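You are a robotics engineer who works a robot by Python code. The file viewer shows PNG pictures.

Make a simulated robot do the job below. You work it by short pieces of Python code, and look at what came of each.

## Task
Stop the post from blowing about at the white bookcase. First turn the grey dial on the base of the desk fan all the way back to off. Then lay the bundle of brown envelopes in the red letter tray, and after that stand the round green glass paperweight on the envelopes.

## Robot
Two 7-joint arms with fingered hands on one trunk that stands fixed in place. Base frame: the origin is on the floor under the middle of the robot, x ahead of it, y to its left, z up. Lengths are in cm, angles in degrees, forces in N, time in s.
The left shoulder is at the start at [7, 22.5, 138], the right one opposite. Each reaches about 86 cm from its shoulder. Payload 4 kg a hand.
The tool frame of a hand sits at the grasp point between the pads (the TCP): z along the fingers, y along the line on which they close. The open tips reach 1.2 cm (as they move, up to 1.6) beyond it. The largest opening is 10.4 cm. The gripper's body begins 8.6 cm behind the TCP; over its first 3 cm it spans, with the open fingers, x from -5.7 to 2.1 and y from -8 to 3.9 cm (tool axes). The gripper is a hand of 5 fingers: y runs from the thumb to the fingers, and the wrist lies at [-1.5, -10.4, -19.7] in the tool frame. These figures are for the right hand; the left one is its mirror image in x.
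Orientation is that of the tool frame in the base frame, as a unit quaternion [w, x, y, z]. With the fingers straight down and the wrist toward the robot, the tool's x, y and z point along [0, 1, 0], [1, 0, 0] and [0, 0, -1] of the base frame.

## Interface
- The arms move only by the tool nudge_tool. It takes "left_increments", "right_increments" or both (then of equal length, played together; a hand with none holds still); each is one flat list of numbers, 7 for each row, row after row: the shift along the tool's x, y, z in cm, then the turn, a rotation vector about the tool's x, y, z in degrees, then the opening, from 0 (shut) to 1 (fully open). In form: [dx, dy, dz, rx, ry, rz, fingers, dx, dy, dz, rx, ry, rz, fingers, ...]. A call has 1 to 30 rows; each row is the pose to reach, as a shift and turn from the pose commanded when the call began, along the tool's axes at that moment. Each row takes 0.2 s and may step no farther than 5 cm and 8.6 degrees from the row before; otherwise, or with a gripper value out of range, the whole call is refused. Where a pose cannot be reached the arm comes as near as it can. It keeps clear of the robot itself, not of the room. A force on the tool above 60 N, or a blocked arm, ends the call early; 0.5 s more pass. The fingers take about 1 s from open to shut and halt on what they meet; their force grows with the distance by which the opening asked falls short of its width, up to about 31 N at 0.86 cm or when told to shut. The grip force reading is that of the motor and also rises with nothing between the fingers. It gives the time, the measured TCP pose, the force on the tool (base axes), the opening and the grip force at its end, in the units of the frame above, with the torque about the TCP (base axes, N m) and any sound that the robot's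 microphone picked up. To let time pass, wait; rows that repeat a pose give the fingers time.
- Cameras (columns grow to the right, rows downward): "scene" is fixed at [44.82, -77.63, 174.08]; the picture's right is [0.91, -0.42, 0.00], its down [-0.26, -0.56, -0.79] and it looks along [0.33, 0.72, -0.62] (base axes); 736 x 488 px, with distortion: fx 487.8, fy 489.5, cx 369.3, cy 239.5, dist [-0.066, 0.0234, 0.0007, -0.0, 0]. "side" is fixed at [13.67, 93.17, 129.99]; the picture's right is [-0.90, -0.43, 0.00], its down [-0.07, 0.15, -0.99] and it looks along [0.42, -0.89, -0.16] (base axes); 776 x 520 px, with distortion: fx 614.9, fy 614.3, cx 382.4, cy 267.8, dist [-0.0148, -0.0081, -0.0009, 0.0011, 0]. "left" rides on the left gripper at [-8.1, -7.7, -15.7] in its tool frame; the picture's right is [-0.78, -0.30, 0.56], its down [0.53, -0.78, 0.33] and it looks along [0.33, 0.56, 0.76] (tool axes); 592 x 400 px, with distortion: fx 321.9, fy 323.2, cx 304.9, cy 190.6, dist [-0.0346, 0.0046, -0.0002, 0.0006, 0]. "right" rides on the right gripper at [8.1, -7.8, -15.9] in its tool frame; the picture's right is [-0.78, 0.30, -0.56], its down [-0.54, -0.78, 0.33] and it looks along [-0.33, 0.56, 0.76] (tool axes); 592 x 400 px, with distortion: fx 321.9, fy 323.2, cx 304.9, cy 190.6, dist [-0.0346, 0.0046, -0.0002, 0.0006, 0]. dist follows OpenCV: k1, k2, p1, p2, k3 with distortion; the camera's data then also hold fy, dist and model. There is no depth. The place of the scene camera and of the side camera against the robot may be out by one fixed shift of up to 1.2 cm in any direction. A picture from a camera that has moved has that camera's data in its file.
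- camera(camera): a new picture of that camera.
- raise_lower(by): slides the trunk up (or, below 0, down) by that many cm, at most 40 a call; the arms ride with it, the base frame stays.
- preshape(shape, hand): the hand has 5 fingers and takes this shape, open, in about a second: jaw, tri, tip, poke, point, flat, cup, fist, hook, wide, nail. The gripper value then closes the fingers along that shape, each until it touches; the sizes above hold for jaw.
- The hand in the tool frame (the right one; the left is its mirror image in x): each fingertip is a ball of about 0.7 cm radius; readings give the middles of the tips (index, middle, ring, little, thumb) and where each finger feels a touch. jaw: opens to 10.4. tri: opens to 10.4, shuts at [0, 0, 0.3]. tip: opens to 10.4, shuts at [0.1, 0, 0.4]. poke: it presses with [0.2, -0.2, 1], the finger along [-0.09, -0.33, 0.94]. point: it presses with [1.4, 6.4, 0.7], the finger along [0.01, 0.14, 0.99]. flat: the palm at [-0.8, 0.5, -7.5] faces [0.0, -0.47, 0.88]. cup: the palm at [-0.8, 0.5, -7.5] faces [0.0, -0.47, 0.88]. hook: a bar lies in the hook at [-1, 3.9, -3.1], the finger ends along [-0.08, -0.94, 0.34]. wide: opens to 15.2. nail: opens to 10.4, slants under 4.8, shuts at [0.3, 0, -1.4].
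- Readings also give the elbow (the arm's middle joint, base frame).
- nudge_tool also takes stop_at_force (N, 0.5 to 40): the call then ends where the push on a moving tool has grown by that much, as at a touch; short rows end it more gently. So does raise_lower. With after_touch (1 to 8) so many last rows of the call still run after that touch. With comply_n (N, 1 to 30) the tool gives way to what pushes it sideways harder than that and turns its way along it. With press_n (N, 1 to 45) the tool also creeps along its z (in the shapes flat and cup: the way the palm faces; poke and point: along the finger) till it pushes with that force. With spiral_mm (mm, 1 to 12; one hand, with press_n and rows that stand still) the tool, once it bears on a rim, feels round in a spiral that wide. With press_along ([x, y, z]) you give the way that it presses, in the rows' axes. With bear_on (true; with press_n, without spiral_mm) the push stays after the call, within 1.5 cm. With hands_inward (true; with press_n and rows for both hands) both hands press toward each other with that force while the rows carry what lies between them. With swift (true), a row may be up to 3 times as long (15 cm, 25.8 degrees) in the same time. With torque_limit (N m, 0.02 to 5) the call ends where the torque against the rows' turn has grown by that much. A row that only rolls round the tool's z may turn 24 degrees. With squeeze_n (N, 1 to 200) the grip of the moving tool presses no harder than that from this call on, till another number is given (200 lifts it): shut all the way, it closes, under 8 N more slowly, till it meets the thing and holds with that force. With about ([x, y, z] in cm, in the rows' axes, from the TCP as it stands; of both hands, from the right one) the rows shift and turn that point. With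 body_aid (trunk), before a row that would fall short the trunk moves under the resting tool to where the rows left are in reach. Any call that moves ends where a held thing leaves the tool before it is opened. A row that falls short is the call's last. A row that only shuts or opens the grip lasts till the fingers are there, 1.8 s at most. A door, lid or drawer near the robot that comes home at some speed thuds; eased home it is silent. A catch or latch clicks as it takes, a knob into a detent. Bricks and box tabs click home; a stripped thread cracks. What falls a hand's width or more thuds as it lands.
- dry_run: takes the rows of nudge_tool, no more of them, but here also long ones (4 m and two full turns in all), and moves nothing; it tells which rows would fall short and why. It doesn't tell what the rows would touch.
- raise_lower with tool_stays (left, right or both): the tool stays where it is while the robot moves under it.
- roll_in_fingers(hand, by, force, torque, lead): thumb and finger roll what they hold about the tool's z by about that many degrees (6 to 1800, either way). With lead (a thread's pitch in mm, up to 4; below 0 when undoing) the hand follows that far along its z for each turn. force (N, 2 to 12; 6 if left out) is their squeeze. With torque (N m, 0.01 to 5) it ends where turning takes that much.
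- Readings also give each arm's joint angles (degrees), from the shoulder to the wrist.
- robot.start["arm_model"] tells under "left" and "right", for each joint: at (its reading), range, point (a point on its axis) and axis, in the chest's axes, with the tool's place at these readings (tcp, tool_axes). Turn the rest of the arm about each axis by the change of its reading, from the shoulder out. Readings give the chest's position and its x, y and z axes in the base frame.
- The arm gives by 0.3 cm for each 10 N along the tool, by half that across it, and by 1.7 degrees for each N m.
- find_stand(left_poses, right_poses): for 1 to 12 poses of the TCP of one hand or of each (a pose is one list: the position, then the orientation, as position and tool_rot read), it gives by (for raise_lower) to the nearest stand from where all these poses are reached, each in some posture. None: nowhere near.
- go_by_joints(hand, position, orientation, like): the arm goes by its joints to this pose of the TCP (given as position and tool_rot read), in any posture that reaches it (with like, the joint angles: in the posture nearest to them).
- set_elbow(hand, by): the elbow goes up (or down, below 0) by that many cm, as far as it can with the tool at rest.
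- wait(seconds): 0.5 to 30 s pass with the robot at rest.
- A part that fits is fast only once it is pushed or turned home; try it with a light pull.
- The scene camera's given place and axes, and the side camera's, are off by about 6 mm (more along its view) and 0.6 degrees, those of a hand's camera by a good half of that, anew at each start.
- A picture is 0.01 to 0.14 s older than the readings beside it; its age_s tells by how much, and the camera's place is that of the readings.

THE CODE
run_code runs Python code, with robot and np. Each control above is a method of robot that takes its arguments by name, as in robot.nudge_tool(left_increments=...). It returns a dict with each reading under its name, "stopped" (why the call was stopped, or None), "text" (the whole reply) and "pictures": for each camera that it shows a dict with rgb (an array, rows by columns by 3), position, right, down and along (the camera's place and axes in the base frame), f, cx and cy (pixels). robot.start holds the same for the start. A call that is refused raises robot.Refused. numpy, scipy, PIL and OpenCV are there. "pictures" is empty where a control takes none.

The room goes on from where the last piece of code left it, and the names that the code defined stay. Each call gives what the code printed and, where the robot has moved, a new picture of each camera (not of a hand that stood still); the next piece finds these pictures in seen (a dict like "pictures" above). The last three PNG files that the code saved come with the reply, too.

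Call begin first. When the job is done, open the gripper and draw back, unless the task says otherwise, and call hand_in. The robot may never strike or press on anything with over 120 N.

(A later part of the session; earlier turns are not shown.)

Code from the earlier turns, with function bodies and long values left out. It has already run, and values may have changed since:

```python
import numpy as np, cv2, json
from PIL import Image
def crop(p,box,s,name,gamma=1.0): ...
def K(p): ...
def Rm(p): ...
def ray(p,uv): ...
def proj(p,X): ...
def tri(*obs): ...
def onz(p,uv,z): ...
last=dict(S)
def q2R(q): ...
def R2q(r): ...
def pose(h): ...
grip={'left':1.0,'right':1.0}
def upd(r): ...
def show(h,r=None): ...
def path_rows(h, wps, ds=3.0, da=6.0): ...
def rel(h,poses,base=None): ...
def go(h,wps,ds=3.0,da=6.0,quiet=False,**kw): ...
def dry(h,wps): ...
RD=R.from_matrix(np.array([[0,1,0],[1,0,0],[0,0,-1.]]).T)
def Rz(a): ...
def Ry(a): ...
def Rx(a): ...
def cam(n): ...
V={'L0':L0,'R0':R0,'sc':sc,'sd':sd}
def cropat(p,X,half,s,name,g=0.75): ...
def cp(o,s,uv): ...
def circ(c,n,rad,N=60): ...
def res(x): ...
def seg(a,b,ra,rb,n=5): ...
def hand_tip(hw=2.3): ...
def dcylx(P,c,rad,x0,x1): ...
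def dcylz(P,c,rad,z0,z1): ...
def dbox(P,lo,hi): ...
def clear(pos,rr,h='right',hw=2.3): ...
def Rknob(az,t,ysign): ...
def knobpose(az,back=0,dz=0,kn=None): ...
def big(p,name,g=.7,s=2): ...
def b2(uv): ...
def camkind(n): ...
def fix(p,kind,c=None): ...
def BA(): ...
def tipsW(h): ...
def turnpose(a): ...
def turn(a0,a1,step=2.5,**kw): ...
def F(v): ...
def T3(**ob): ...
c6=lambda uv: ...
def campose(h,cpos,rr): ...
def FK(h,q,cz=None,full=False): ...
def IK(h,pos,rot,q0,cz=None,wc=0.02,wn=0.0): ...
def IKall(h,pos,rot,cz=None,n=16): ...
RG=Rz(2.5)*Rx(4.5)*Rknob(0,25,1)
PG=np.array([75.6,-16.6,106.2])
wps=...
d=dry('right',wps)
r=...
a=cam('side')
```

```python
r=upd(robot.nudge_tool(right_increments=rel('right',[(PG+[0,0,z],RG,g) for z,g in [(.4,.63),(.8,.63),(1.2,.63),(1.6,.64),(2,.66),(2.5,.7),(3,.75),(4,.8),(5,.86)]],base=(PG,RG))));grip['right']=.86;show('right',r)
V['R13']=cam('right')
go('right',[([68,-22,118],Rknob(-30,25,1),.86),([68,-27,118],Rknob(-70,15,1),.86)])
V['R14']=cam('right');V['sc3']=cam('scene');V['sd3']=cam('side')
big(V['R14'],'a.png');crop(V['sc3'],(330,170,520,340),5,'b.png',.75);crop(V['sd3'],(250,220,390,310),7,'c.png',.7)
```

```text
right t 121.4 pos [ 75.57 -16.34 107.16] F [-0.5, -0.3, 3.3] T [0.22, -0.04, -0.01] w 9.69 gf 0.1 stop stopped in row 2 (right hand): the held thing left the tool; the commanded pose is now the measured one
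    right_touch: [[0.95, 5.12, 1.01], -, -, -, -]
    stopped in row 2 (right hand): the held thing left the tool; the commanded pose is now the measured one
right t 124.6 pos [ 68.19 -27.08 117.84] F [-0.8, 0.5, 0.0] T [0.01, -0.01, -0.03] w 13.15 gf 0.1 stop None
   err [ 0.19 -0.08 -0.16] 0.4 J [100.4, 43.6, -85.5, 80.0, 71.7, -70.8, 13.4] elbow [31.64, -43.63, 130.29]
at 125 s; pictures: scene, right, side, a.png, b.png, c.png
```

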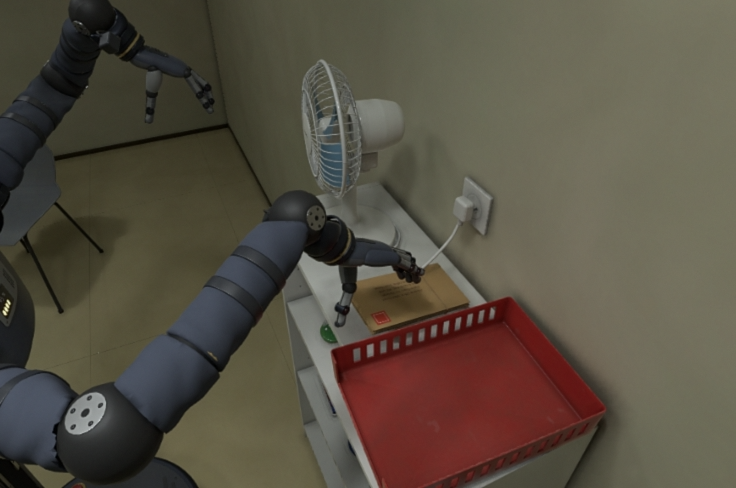

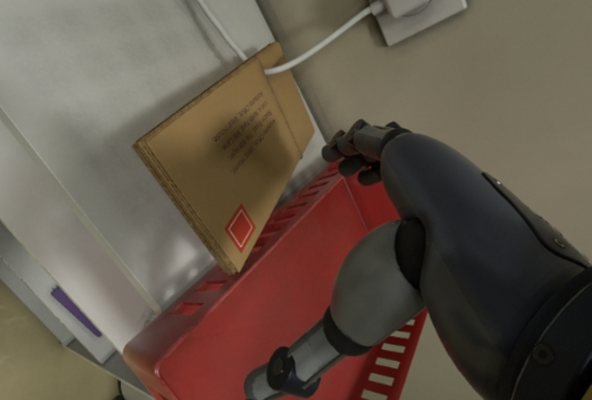

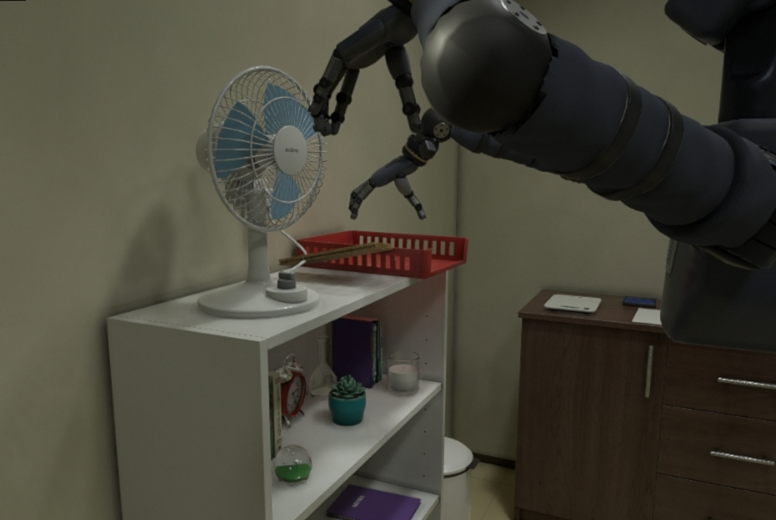

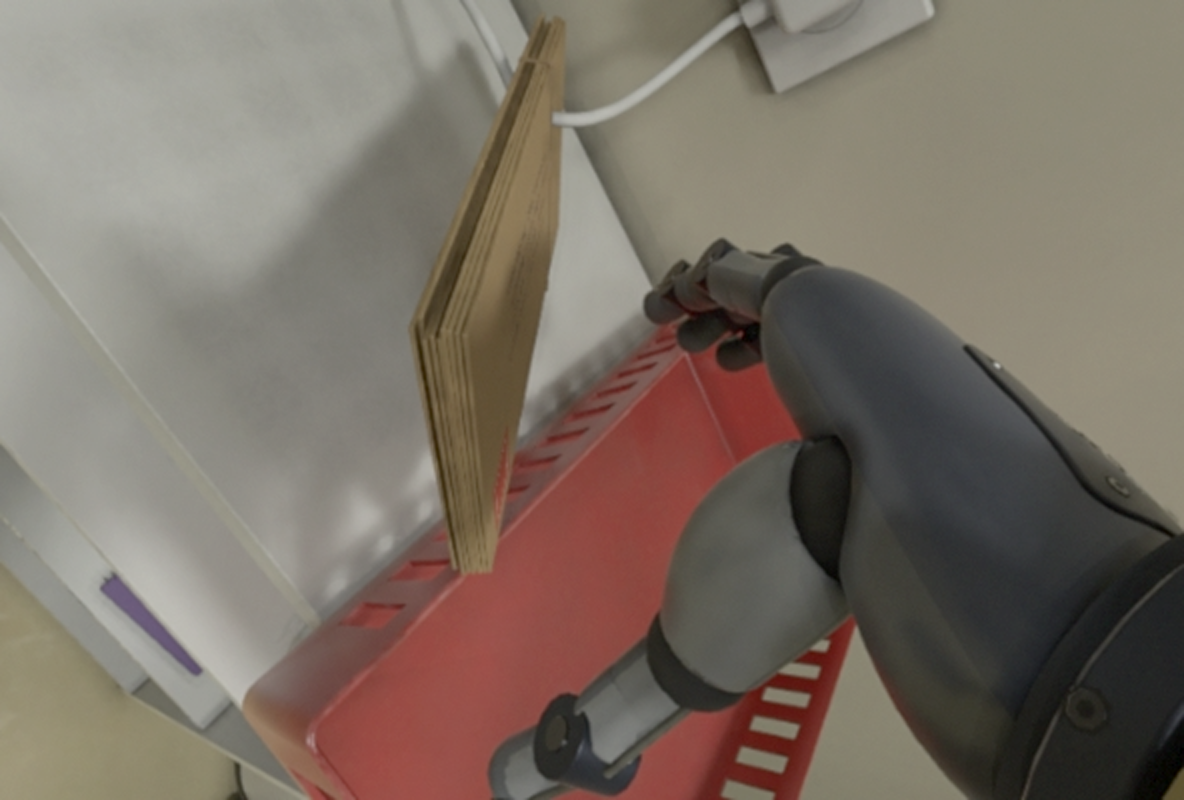

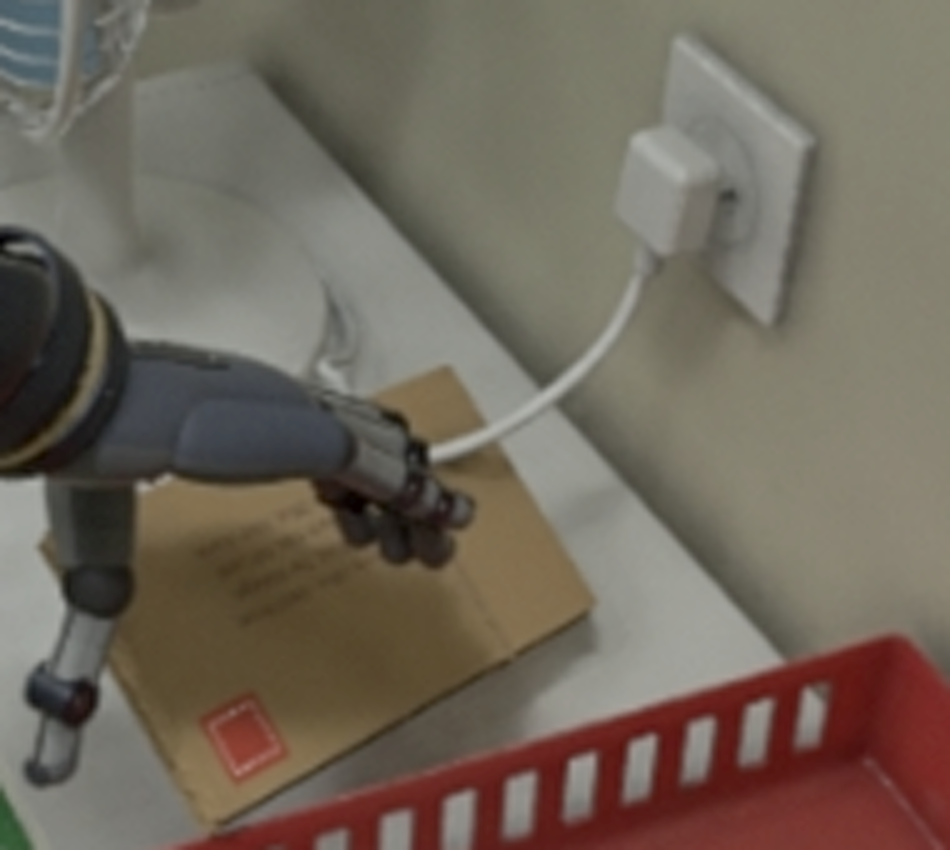

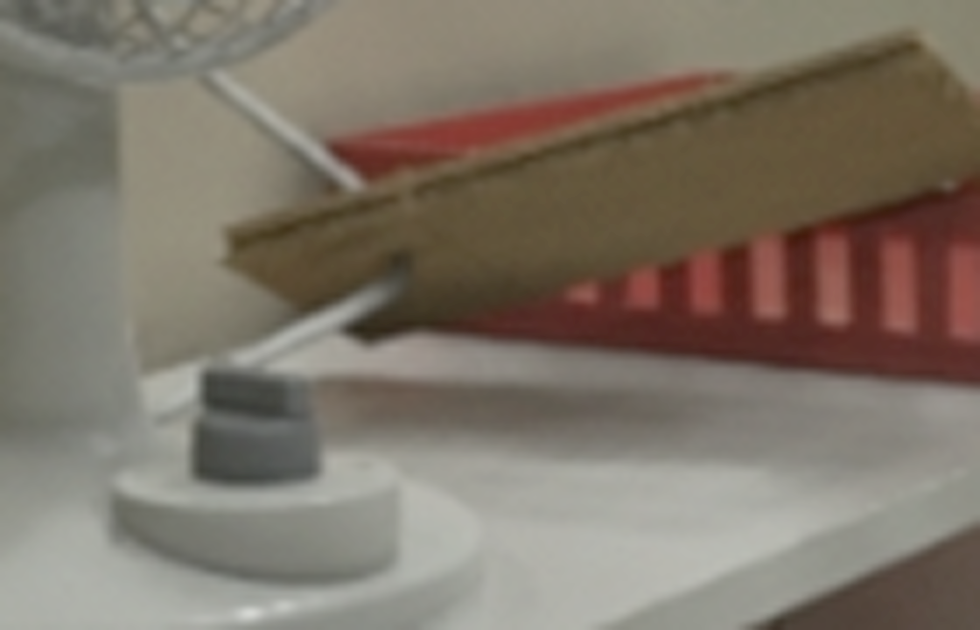

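```python
ims=[]
for i in range(3):
    a=cam('side');b=cam('right')
    ims.append(np.hstack([cv2.resize(a['rgb'][190:320,220:480],(520,260)),cv2.resize(b['rgb'][0:330,60:420],(284,260))]))
    print(a['age_s'])
Image.fromarray((255*(np.vstack(ims)/255.)**.7).astype(np.uint8)).save('a.png')
```

```text
0.034
0.014
0.017
at 128 s; pictures: a.png
```

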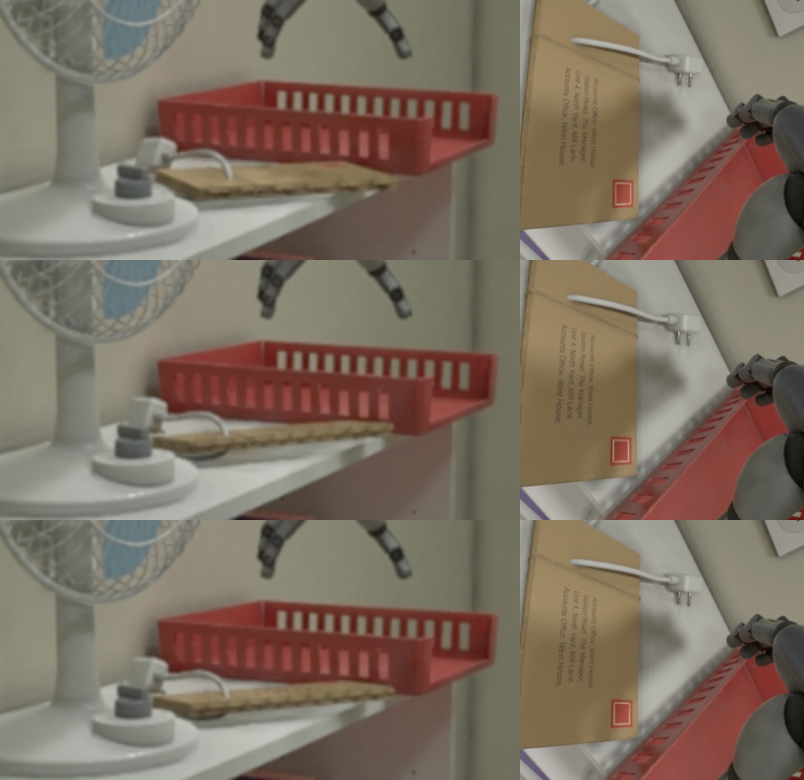

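```python
V['R15a']=b
V['sc4']=cam('scene');V['R15']=cam('right');V['sd4']=cam('side')
crop(V['sc4'],(270,160,530,380),4,'a.png',.75)
Image.fromarray((255*(np.hstack([V['R15a']['rgb'][:,:420],V['R15']['rgb'][:,:420]])/255.)**.7).astype(np.uint8)).resize((1344,640),Image.BICUBIC).save('b.png')
crop(V['sd4'],(190,210,480,340),4,'c.png',.7)
```

```text
at 130 s; pictures: a.png, b.png, c.png
```

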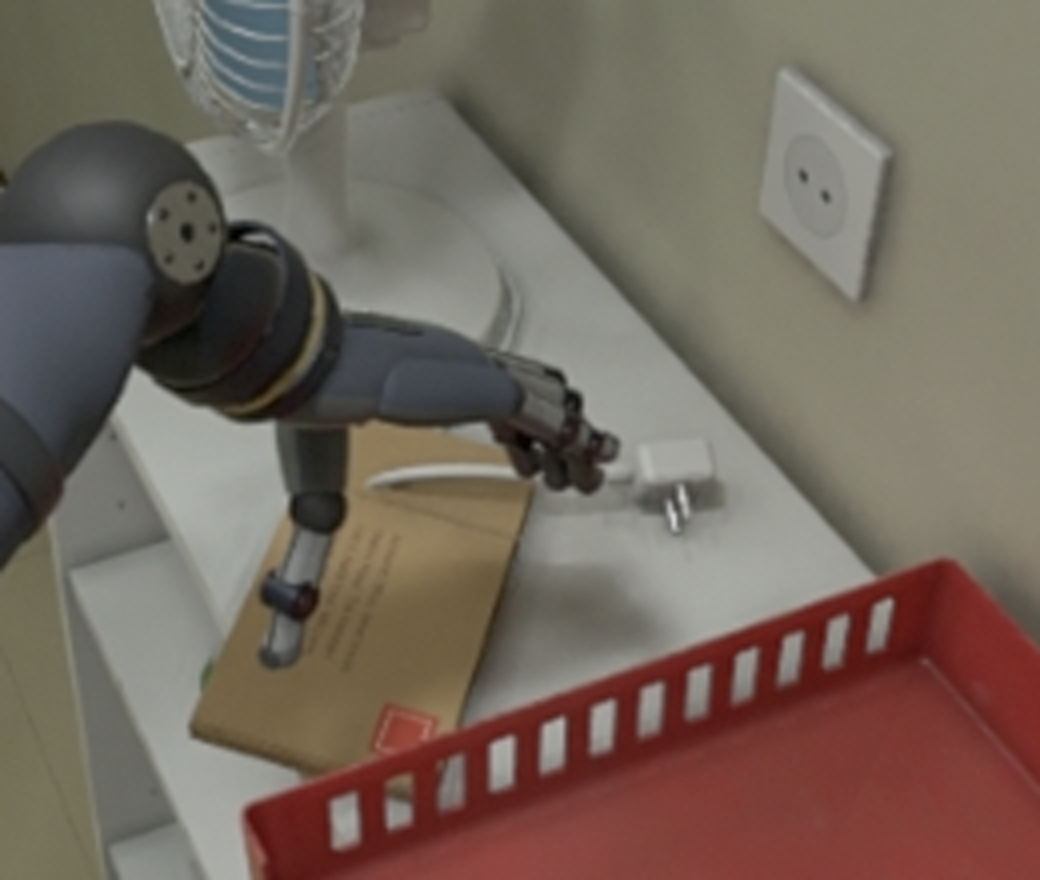

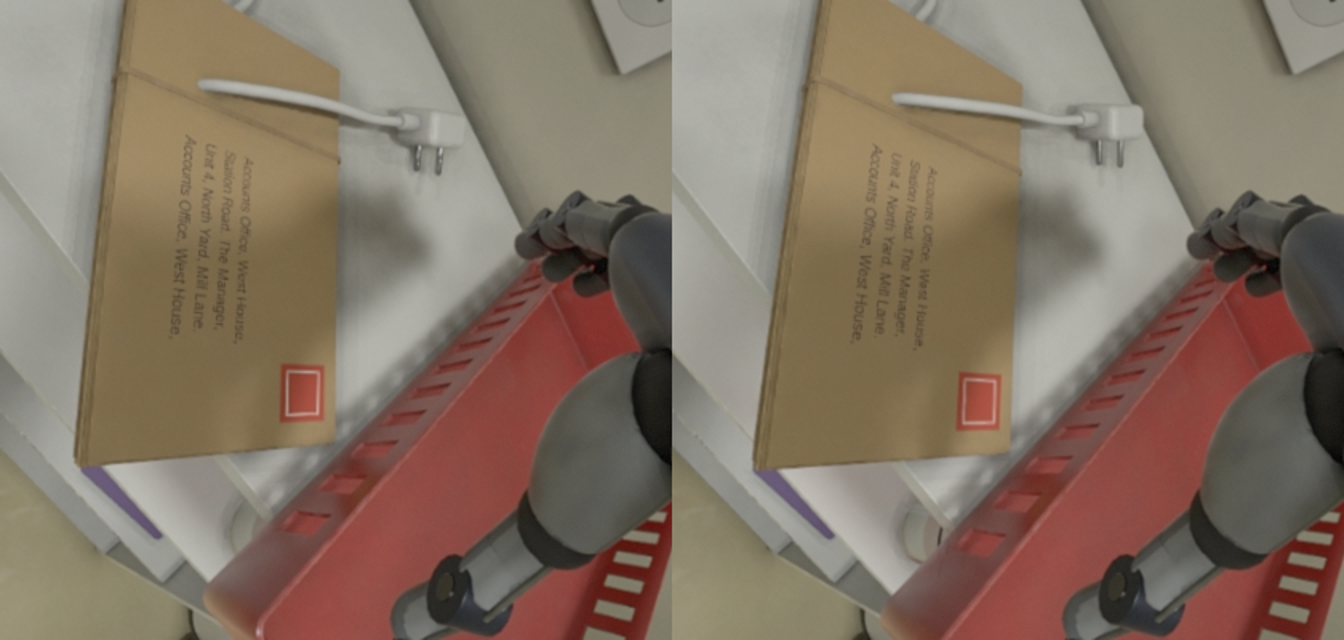

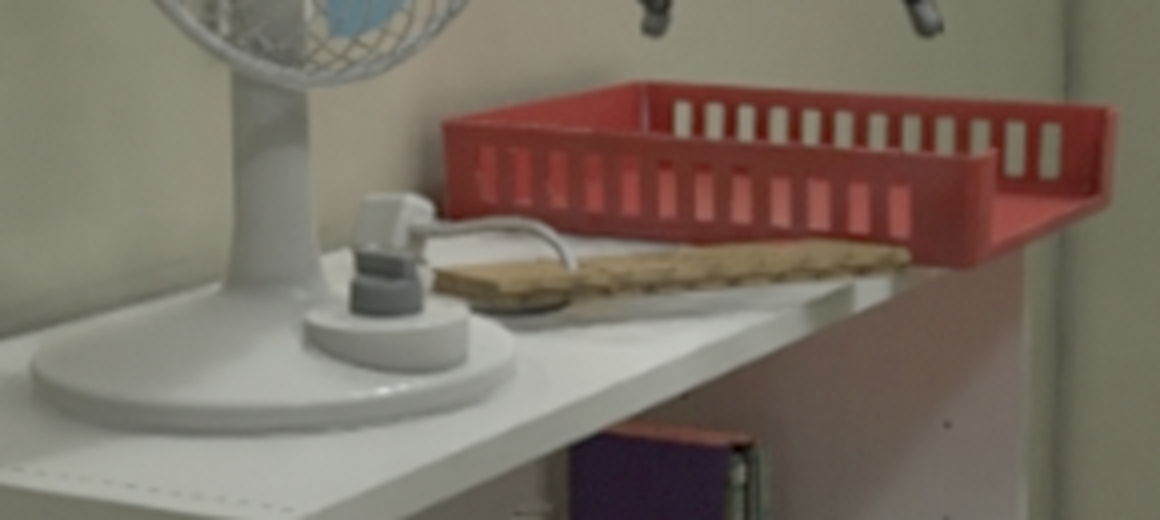

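```python
cs=lambda uv:cp((270,160),4,uv)
FLc=T3(R15=(53,292),sc4=cs((191,728)));print('FL',FLc)
print('BR',T3(R15=(218,52),sc4=cs((533,485))),'entry',T3(R15=(139,62),sc4=cs((368,485))),'plug',T3(R15=(275,76),sc4=cs((678,462))),'FR',onz(F('R15'),(211,283),106.5))
def Rp(az,pitch): return Rz(az)*Ry(-pitch)*RD
yc=FLc[0][1]
wps=[([46,8,122],Rp(-5,35),.8),([50,yc+3,107],Rp(-15,88),.65)]
d=dry('left',wps+[([62,yc,106.5],Rp(-15,88),.65)])
if 'every row' in d['text']:
    go('left',wps,ds=4.5,da=8)
else:
    IKall('left',[50,yc+3,107],Rp(-15,88),n=8)
```

```text
FL (array([ 59.5 , -22.15, 106.99]), [0.01, 0.01])
BR (array([ 81.54, -12.77, 105.94]), [0.69, 0.69]) entry (array([ 72.54, -11.78, 107.71]), [0.04, 0.04]) plug (array([ 87.15, -16.84, 107.62]), [0.22, 0.22]) FR [ 67.8  -29.25 106.5 ]
left hand would fall short: row 1, 2, 3 (row 1: joint 4 at its end (1 is at the shoulder); short by 0.5 cm and 1.0 degrees; the last pose is in reach with the trunk moved by -15.0 cm; with body_aid the robot looks for a place from which the rows are in reach)
left fingertips at the last pose, as now bent (base frame): [[62.3, -22.9, 112.3], [62.9, -21.3, 112.4], [62.9, -19.6, 112.6], [61.5, -17.6, 112.3], [62.0, -22.2, 100.7]]
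   [ 20.  -8. -67.  82.  67.  56. -73.] 0.01 margin 15 elbow [19. 16. 95.]
   [ 34.  -4. -82.  82. -94. -70. 103.] 0.0 margin 19 elbow [25. 18. 98.]
at 132 s; pictures: scene, side
```

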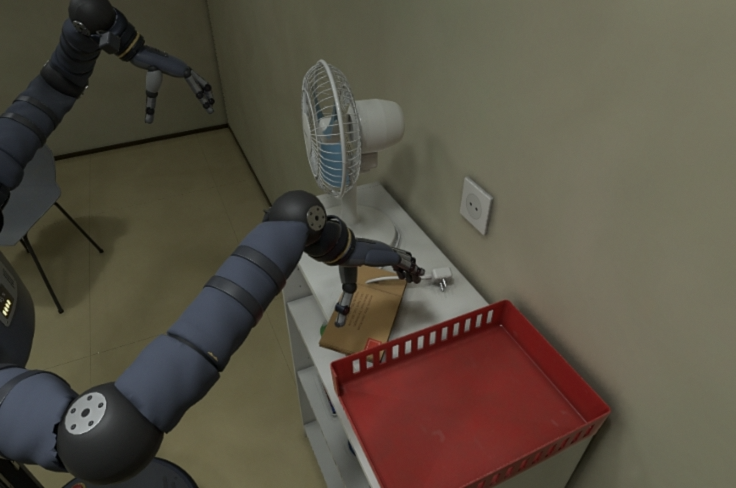

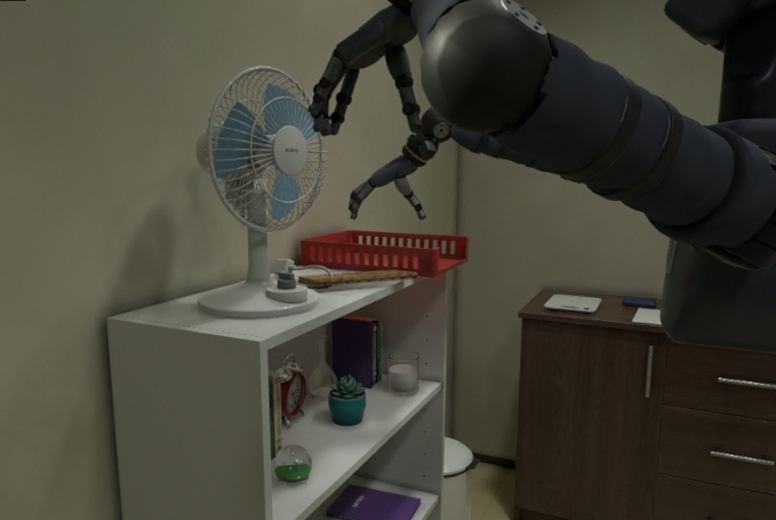

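```python
def brown(p):
    im=cv2.GaussianBlur(p['rgb'].astype(np.float32),(0,0),0.8)+1
    a=im[...,0]/im[...,1];b=im[...,1]/im[...,2]
    m=((a>1.16)&(a<1.6)&(b>1.33)&(im[...,0]>45)).astype(np.uint8)
    m=cv2.morphologyEx(m,cv2.MORPH_OPEN,np.ones((3,3),np.uint8))
    n,l,st,_=cv2.connectedComponentsWithStats(m); k=1+np.argmax(st[1:,4]); return l==k
wps=[([57,-22,117],Rp(0,35),.6),([52,-21.5,106.6],Rp(0,85),.5)]
r=go('right',wps,ds=4,da=8)
a=cam('scene');m=brown(a);ys,xs=np.nonzero(m);Fa=fix(a,'scene')
W=np.array([onz(Fa,(x,y),106.8) for x,y in zip(xs[xs<xs.min()+6],ys[xs<xs.min()+6])]);C=W[np.argmin(W[:,0])];print('corner',C,m.sum())
ok=(not r['stopped']) and np.linalg.norm(pose('right')[0]-wps[-1][0])<.7 and 55<C[0]<60.8 and -26<C[1]<-17
if ok:
    PP=np.array([62.0,C[1]+1.2,106.3]);RP=Rp(0,85)
    go('right',[(PP,RP,.45)],ds=2.2)
    r=upd(robot.nudge_tool(right_increments=sum([[0,0,0,0,0,0,g] for g in (.35,.25,.15,.05,0,0,0)],[]),squeeze_n=22));grip['right']=0;show('right',r);print(tipsW('right'))
V['sc5']=cam('scene');V['R16']=cam('right');V['sd5']=cam('side')
crop(V['sc5'],(270,160,530,380),4,'a.png',.75);crop(V['sd5'],(190,210,480,340),4,'c.png',.7)
```

```text
right t 137.3 pos [ 52.   -21.55 106.63] F [0.6, 0.6, -0.4] T [0.01, -0.03, 0.0] w 7.43 gf 0.0 stop None
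   err [ 0.   -0.05  0.03] 0.2 J [50.3, 56.2, -100.7, 116.9, -78.9, -90.6, 120.2] elbow [22.1, -49.03, 112.37]
corner [ 59.53 -22.82 106.8 ] 4581
right t 138.9 pos [ 62.07 -21.51 106.18] F [0.2, 0.4, 0.1] T [0.04, 0.02, 0.01] w 6.91 gf 0.1 stop None
   err [ 0.07  0.11 -0.12] 0.3 J [55.3, 48.3, -96.0, 99.6, -72.6, -81.3, 128.1] elbow [25.87, -45.86, 112.02]
right t 142.8 pos [ 62.04 -21.54 106.18] F [0.5, 0.5, 1.5] T [-0.13, -0.01, -0.03] w 1.37 gf 21.9 stop None
    right_touch: [[0.61, 0.8, 0.31], [-0.96, 0.71, 0.33], [-2.71, 0.62, -0.04], -, [0.04, -0.57, 0.1]]
[[ 62.45 -20.97 107.44]
 [ 62.46 -22.6  107.39]
 [ 62.11 -24.34 107.3 ]
 [ 60.89 -25.73 107.39]
 [ 62.2  -21.47 104.99]]
at 143 s; pictures: scene, right, side, a.png, c.png
```

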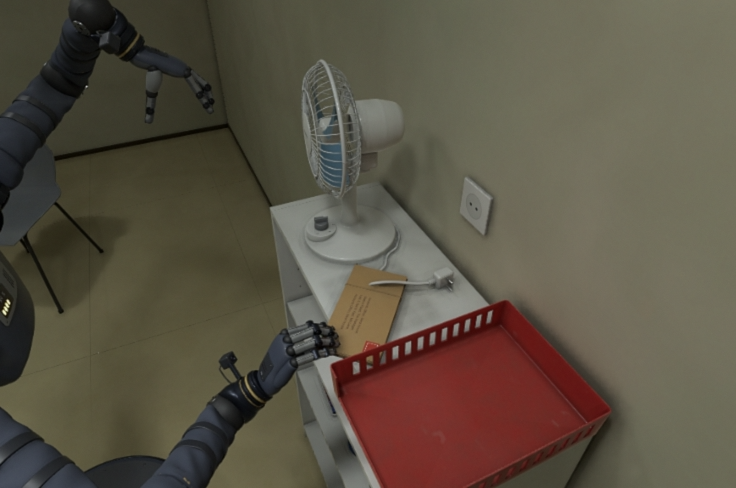

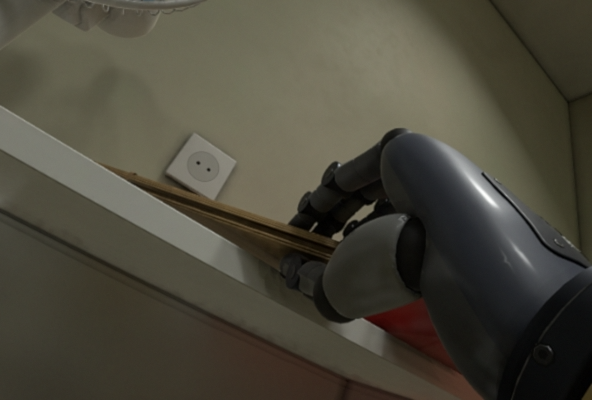

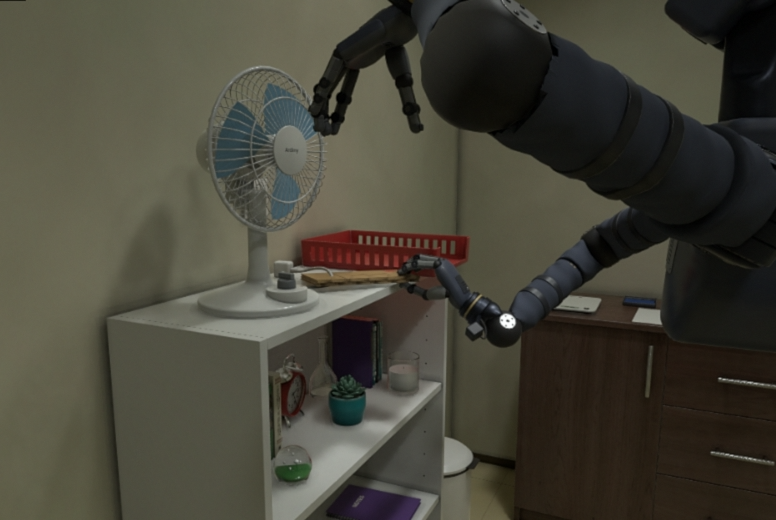

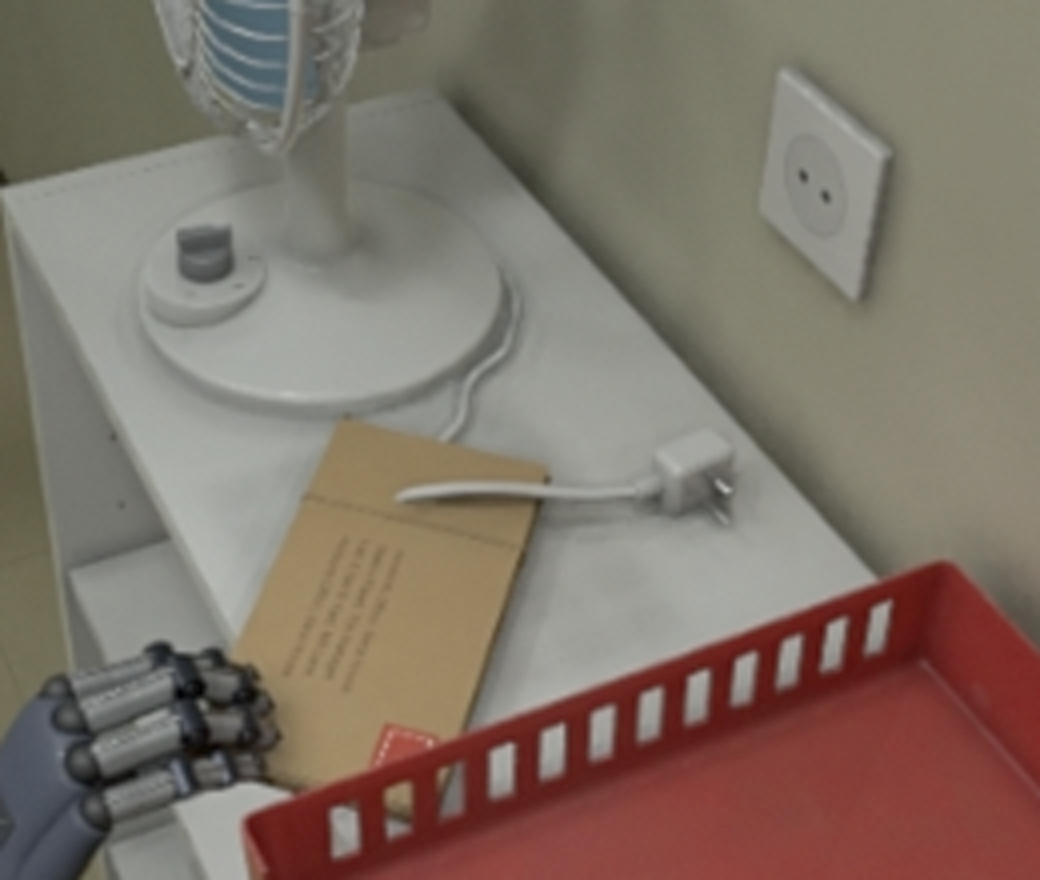

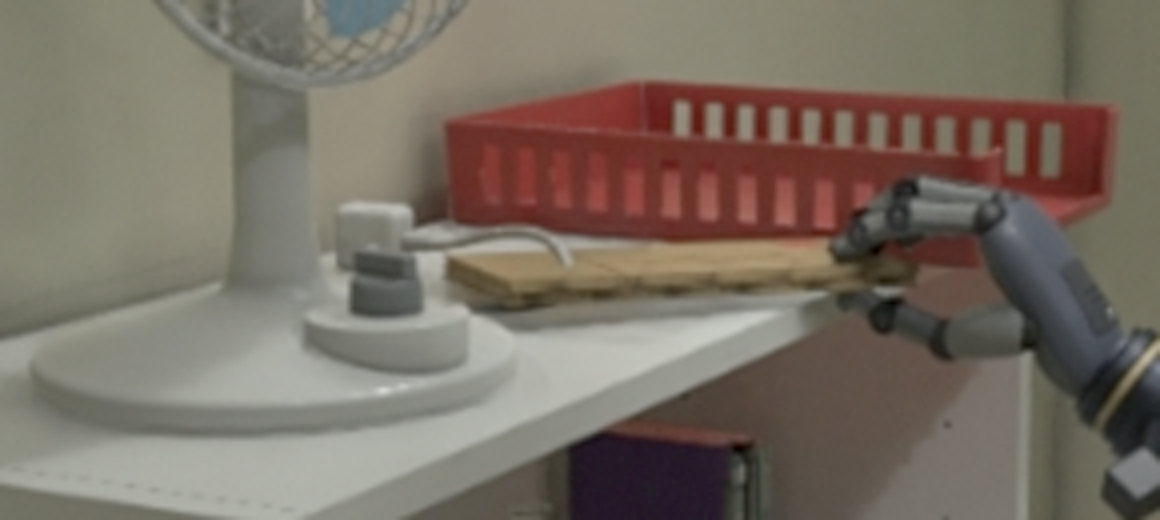

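```python
def wt(s=0.6):
    w=upd(robot.wait(seconds=s));print('  wait t',w['clock'],'R',w['right_mean force'],w['right_ft_torque'],'L',w['left_mean force'],[l for l in w['text'].split('\n') if 'heard' in l]);return w
wt()
p,rr=pose('right');RB=rr
go('right',[(p+[-1.5,1.5,0.1],rr,0)],ds=.5,stop_at_force=3);wt()
s1=cam('scene')
p,rr=pose('right')
go('right',[(p+[-2.5,0,0],Rz(-3)*rr,0)],ds=.3,stop_at_force=3);wt()
s2=cam('scene')
def strip(ps,box,s,name,g=.75):
    x0,y0,x1,y1=box; im=np.hstack([p['rgb'][y0:y1,x0:x1] for p in ps]); crop(im,(0,0,im.shape[1],im.shape[0]),s,name,g)
strip([s1,s2],(290,200,470,360),4,'a.png')
```

```text
wait t 143.4 R [0.1, 0.28, 0.9] [-0.11, -0.05, 0.04] L [-0.07, 0.09, 0.08] []
right t 144.8 pos [ 60.53 -20.1  106.38] F [1.0, 0.4, 0.4] T [-0.07, -0.06, 0.01] w 1.35 gf 22.3 stop None
    right_touch: [[0.64, 0.76, 0.24], [-1.0, 0.66, 0.36], [-2.7, 0.59, 0.05], -, [0.0, -0.53, 0.17]]
   err [-0.02 -0.05  0.1 ] 0.3 J [54.3, 47.8, -95.9, 102.6, -73.0, -82.8, 124.6] elbow [26.1, -45.61, 111.82]
  wait t 145.4 R [0.73, 0.31, 0.4] [-0.07, 0.0, -0.01] L [-0.1, -0.05, -0.08] []
right t 146.8 pos [ 59.86 -19.98 106.47] F [1.4, 1.3, 0.2] T [-0.08, -0.03, -0.02] w 1.28 gf 22.1 stop stopped in row 4 (right hand): the force on the tool changed by as much as was asked; the commanded pose now lies on the row's line, as far along as the tool got
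    right_touch: [[0.61, 0.79, 0.33], [-1.03, 0.71, 0.38], [-2.68, 0.59, 0.0], -, [0.02, -0.58, 0.14]]
    stopped in row 4 (right hand): the force on the tool changed by as much as was asked; the commanded pose now lies on the row's line, as far along as the tool got
   err [1.83 0.14 0.1 ] 2.7 J [53.7, 48.1, -95.8, 103.8, -73.3, -83.3, 123.2] elbow [25.89, -45.73, 111.49]
  wait t 147.4 R [1.6, 1.12, 0.33] [-0.11, -0.03, 0.03] L [0.13, -0.03, -0.01] []
at 147 s; pictures: scene, right, side, a.png
```

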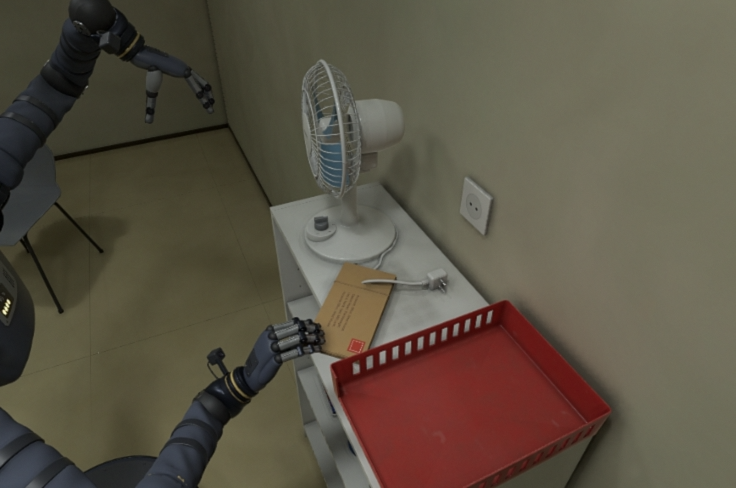

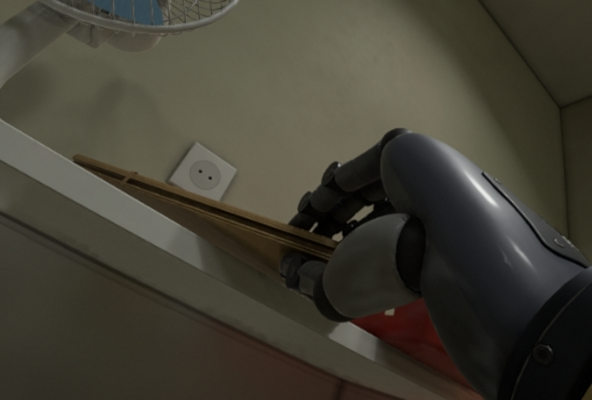

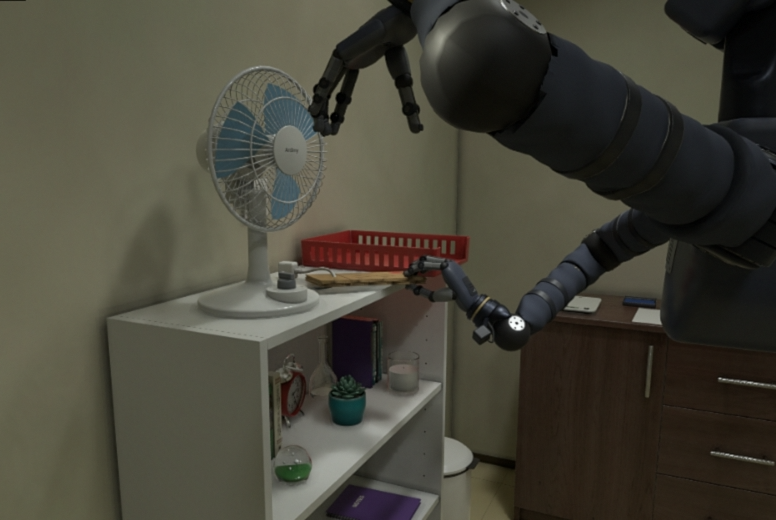

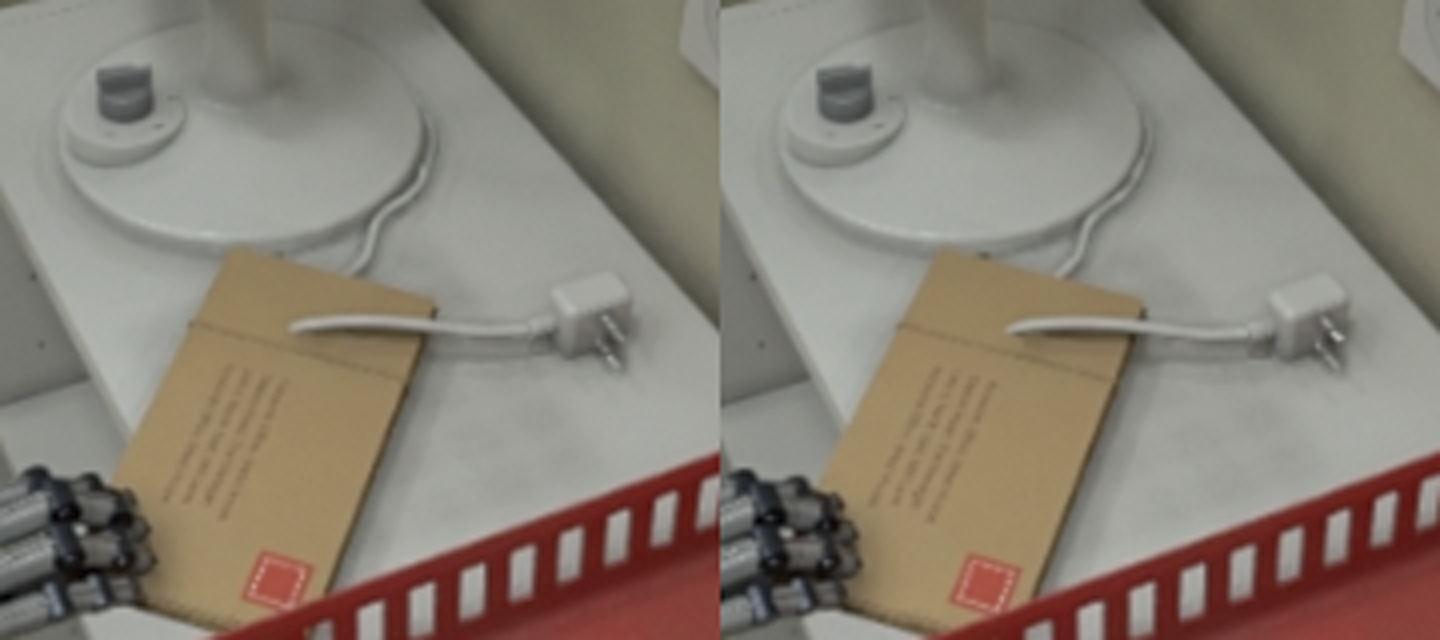

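```python
def gray(p): return cv2.GaussianBlur(cv2.cvtColor(p['rgb'],cv2.COLOR_RGB2GRAY).astype(np.float32),(0,0),0.8)
def shift(p0,p1,box,m=8):
    x0,y0,x1,y1=box;T_=gray(p0)[y0:y1,x0:x1];I=gray(p1)[y0-m:y1+m,x0-m:x1+m]
    up=lambda a:cv2.resize(a,None,fx=4,fy=4,interpolation=cv2.INTER_CUBIC)
    rr=cv2.matchTemplate(up(I),up(T_),cv2.TM_CCOEFF_NORMED);_,v,_,l=cv2.minMaxLoc(rr);return np.array(l)/4-m
MOTOR=(372,92,410,150);KNOB=(306,210,338,242)
ref=s2;ims=[s2]
for i in range(6):
    p,rr=pose('right')
    r=go('right',[(p+[-0.5,-0.05,0],Rz(-0.6)*rr,0)],ds=.15,quiet=True)
    w=wt(0.8);s=cam('scene');ims.append(s);sm=shift(ref,s,MOTOR);sk=shift(ref,s,KNOB)
    print(i,pose('right')[0],'fan shift px',sm,sk,r['stopped'])
    if np.linalg.norm(w['right_mean force'])>5 or np.abs(sm).max()>1.2 or r['stopped']: break
strip([ims[0],ims[-1]],(290,200,470,360),4,'a.png')
```

```text
wait t 149.2 R [3.14, 2.12, 0.16] [-0.09, -0.01, 0.05] L [-0.13, -0.01, 0.22] []
0 [ 59.43 -19.98 106.32] fan shift px [0. 0.] [0. 0.] None
  wait t 151.1 R [3.04, 2.13, 0.43] [-0.07, -0.04, 0.04] L [-0.01, -0.35, -0.33] []
1 [ 58.96 -19.93 106.37] fan shift px [0. 0.] [0. 0.] None
  wait t 153.2 R [2.49, 2.3, -0.17] [-0.03, -0.02, 0.05] L [0.13, -0.21, 0.02] []
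2 [ 58.56 -20.2  106.41] fan shift px [0. 0.] [0. 0.] None
  wait t 155.2 R [2.93, 2.38, 0.19] [-0.03, -0.01, 0.08] L [-0.11, 0.0, 0.2] []
3 [ 57.96 -20.16 106.33] fan shift px [0. 0.] [0. 0.] None
  wait t 157.3 R [3.99, 2.64, -0.12] [-0.06, -0.01, 0.05] L [-0.24, -0.35, 0.16] []
4 [ 57.58 -20.2  106.5 ] fan shift px [0. 0.] [0. 0.] None
  wait t 159.3 R [3.89, 2.13, -0.12] [-0.05, -0.01, 0.04] L [-0.16, 0.0, -0.06] []
5 [ 56.99 -20.2  106.3 ] fan shift px [0. 0.] [0. 0.] None
at 159 s; pictures: scene, right, side, a.png
```

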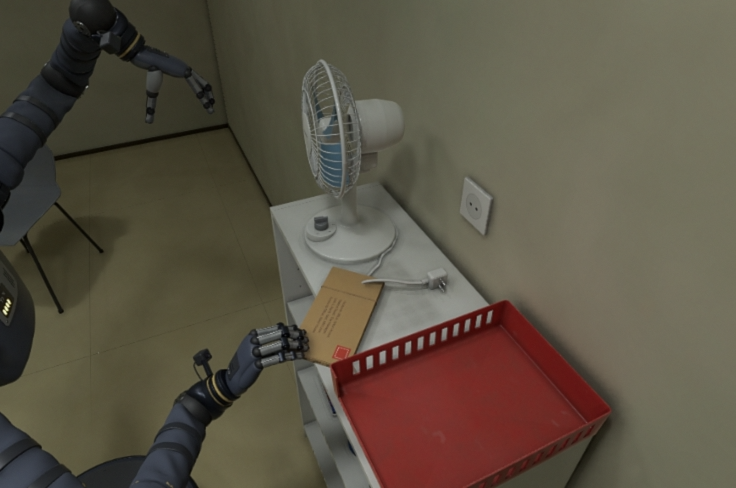

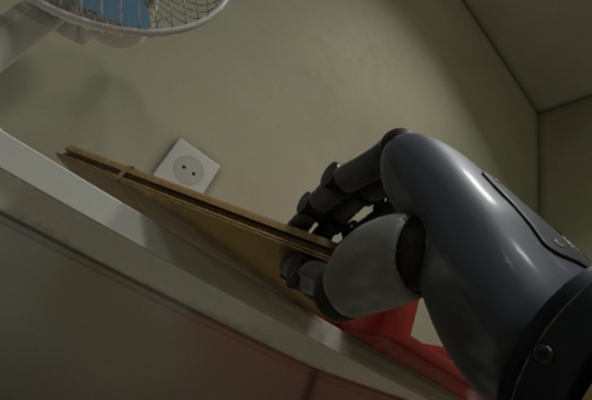

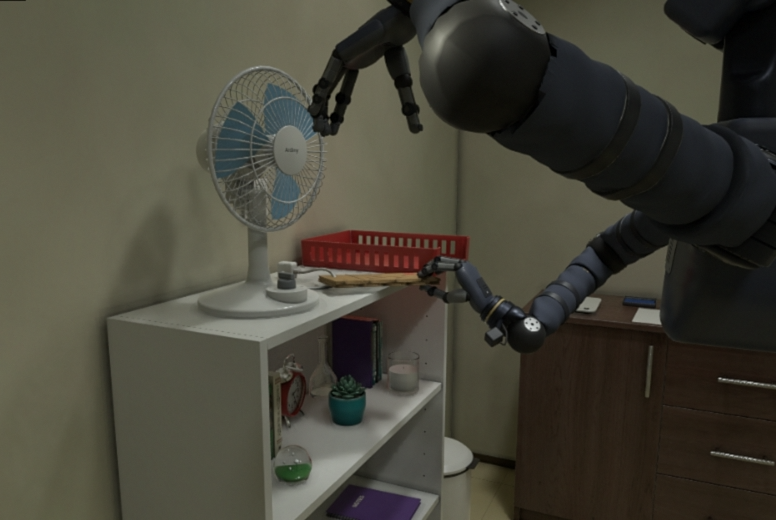

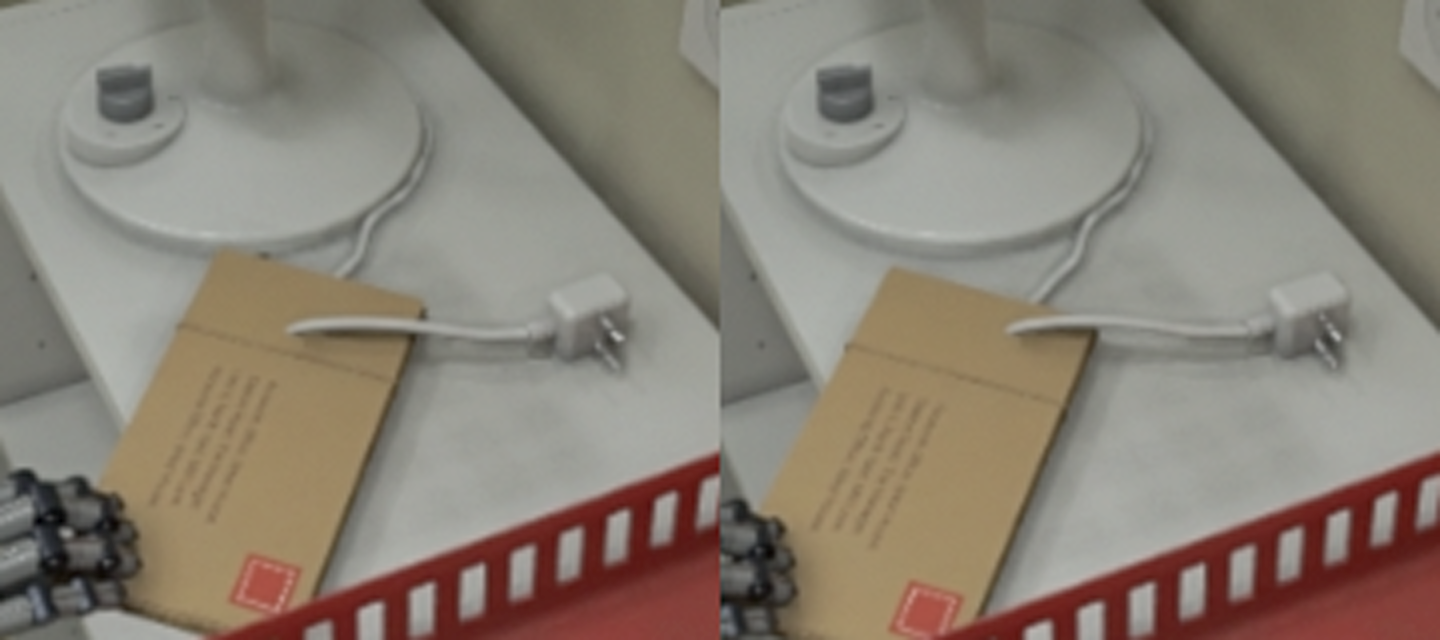

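```python
ims=[ims[-1]]
for i in range(9):
    p,rr=pose('right')
    r=go('right',[(p+[-0.5,0.0,0],Rz(-0.6)*rr,0)],ds=.15,quiet=True)
    w=wt(0.8);s=cam('scene');ims.append(s);sm=shift(ref,s,MOTOR);sk=shift(ref,s,KNOB)
    print(i,pose('right')[0],'fan shift px',sm,sk,r['stopped'])
    f=np.linalg.norm(w['right_mean force'][:2])
    if f>5.8 or f<0.8 or np.abs(sm).max()>1.2 or r['stopped']: break
strip([ims[-2],ims[-1]],(280,200,460,360),4,'a.png')
```

```text
wait t 161.3 R [3.43, 1.94, -0.12] [0.0, 0.03, 0.05] L [0.29, 0.13, -0.15] []
0 [ 56.45 -20.23 106.23] fan shift px [0. 0.] [0. 0.] None
  wait t 163.1 R [4.34, 2.56, 0.21] [-0.03, -0.03, 0.11] L [-0.09, 0.11, 0.27] []
1 [ 56.21 -20.14 106.36] fan shift px [0. 0.] [0. 0.] None
  wait t 164.8 R [5.43, 2.87, 0.01] [-0.11, -0.04, 0.08] L [-0.19, -0.56, -0.13] []
2 [ 55.76 -20.39 106.41] fan shift px [0. 0.] [0. 0.] None
at 165 s; pictures: scene, right, side, a.png
```

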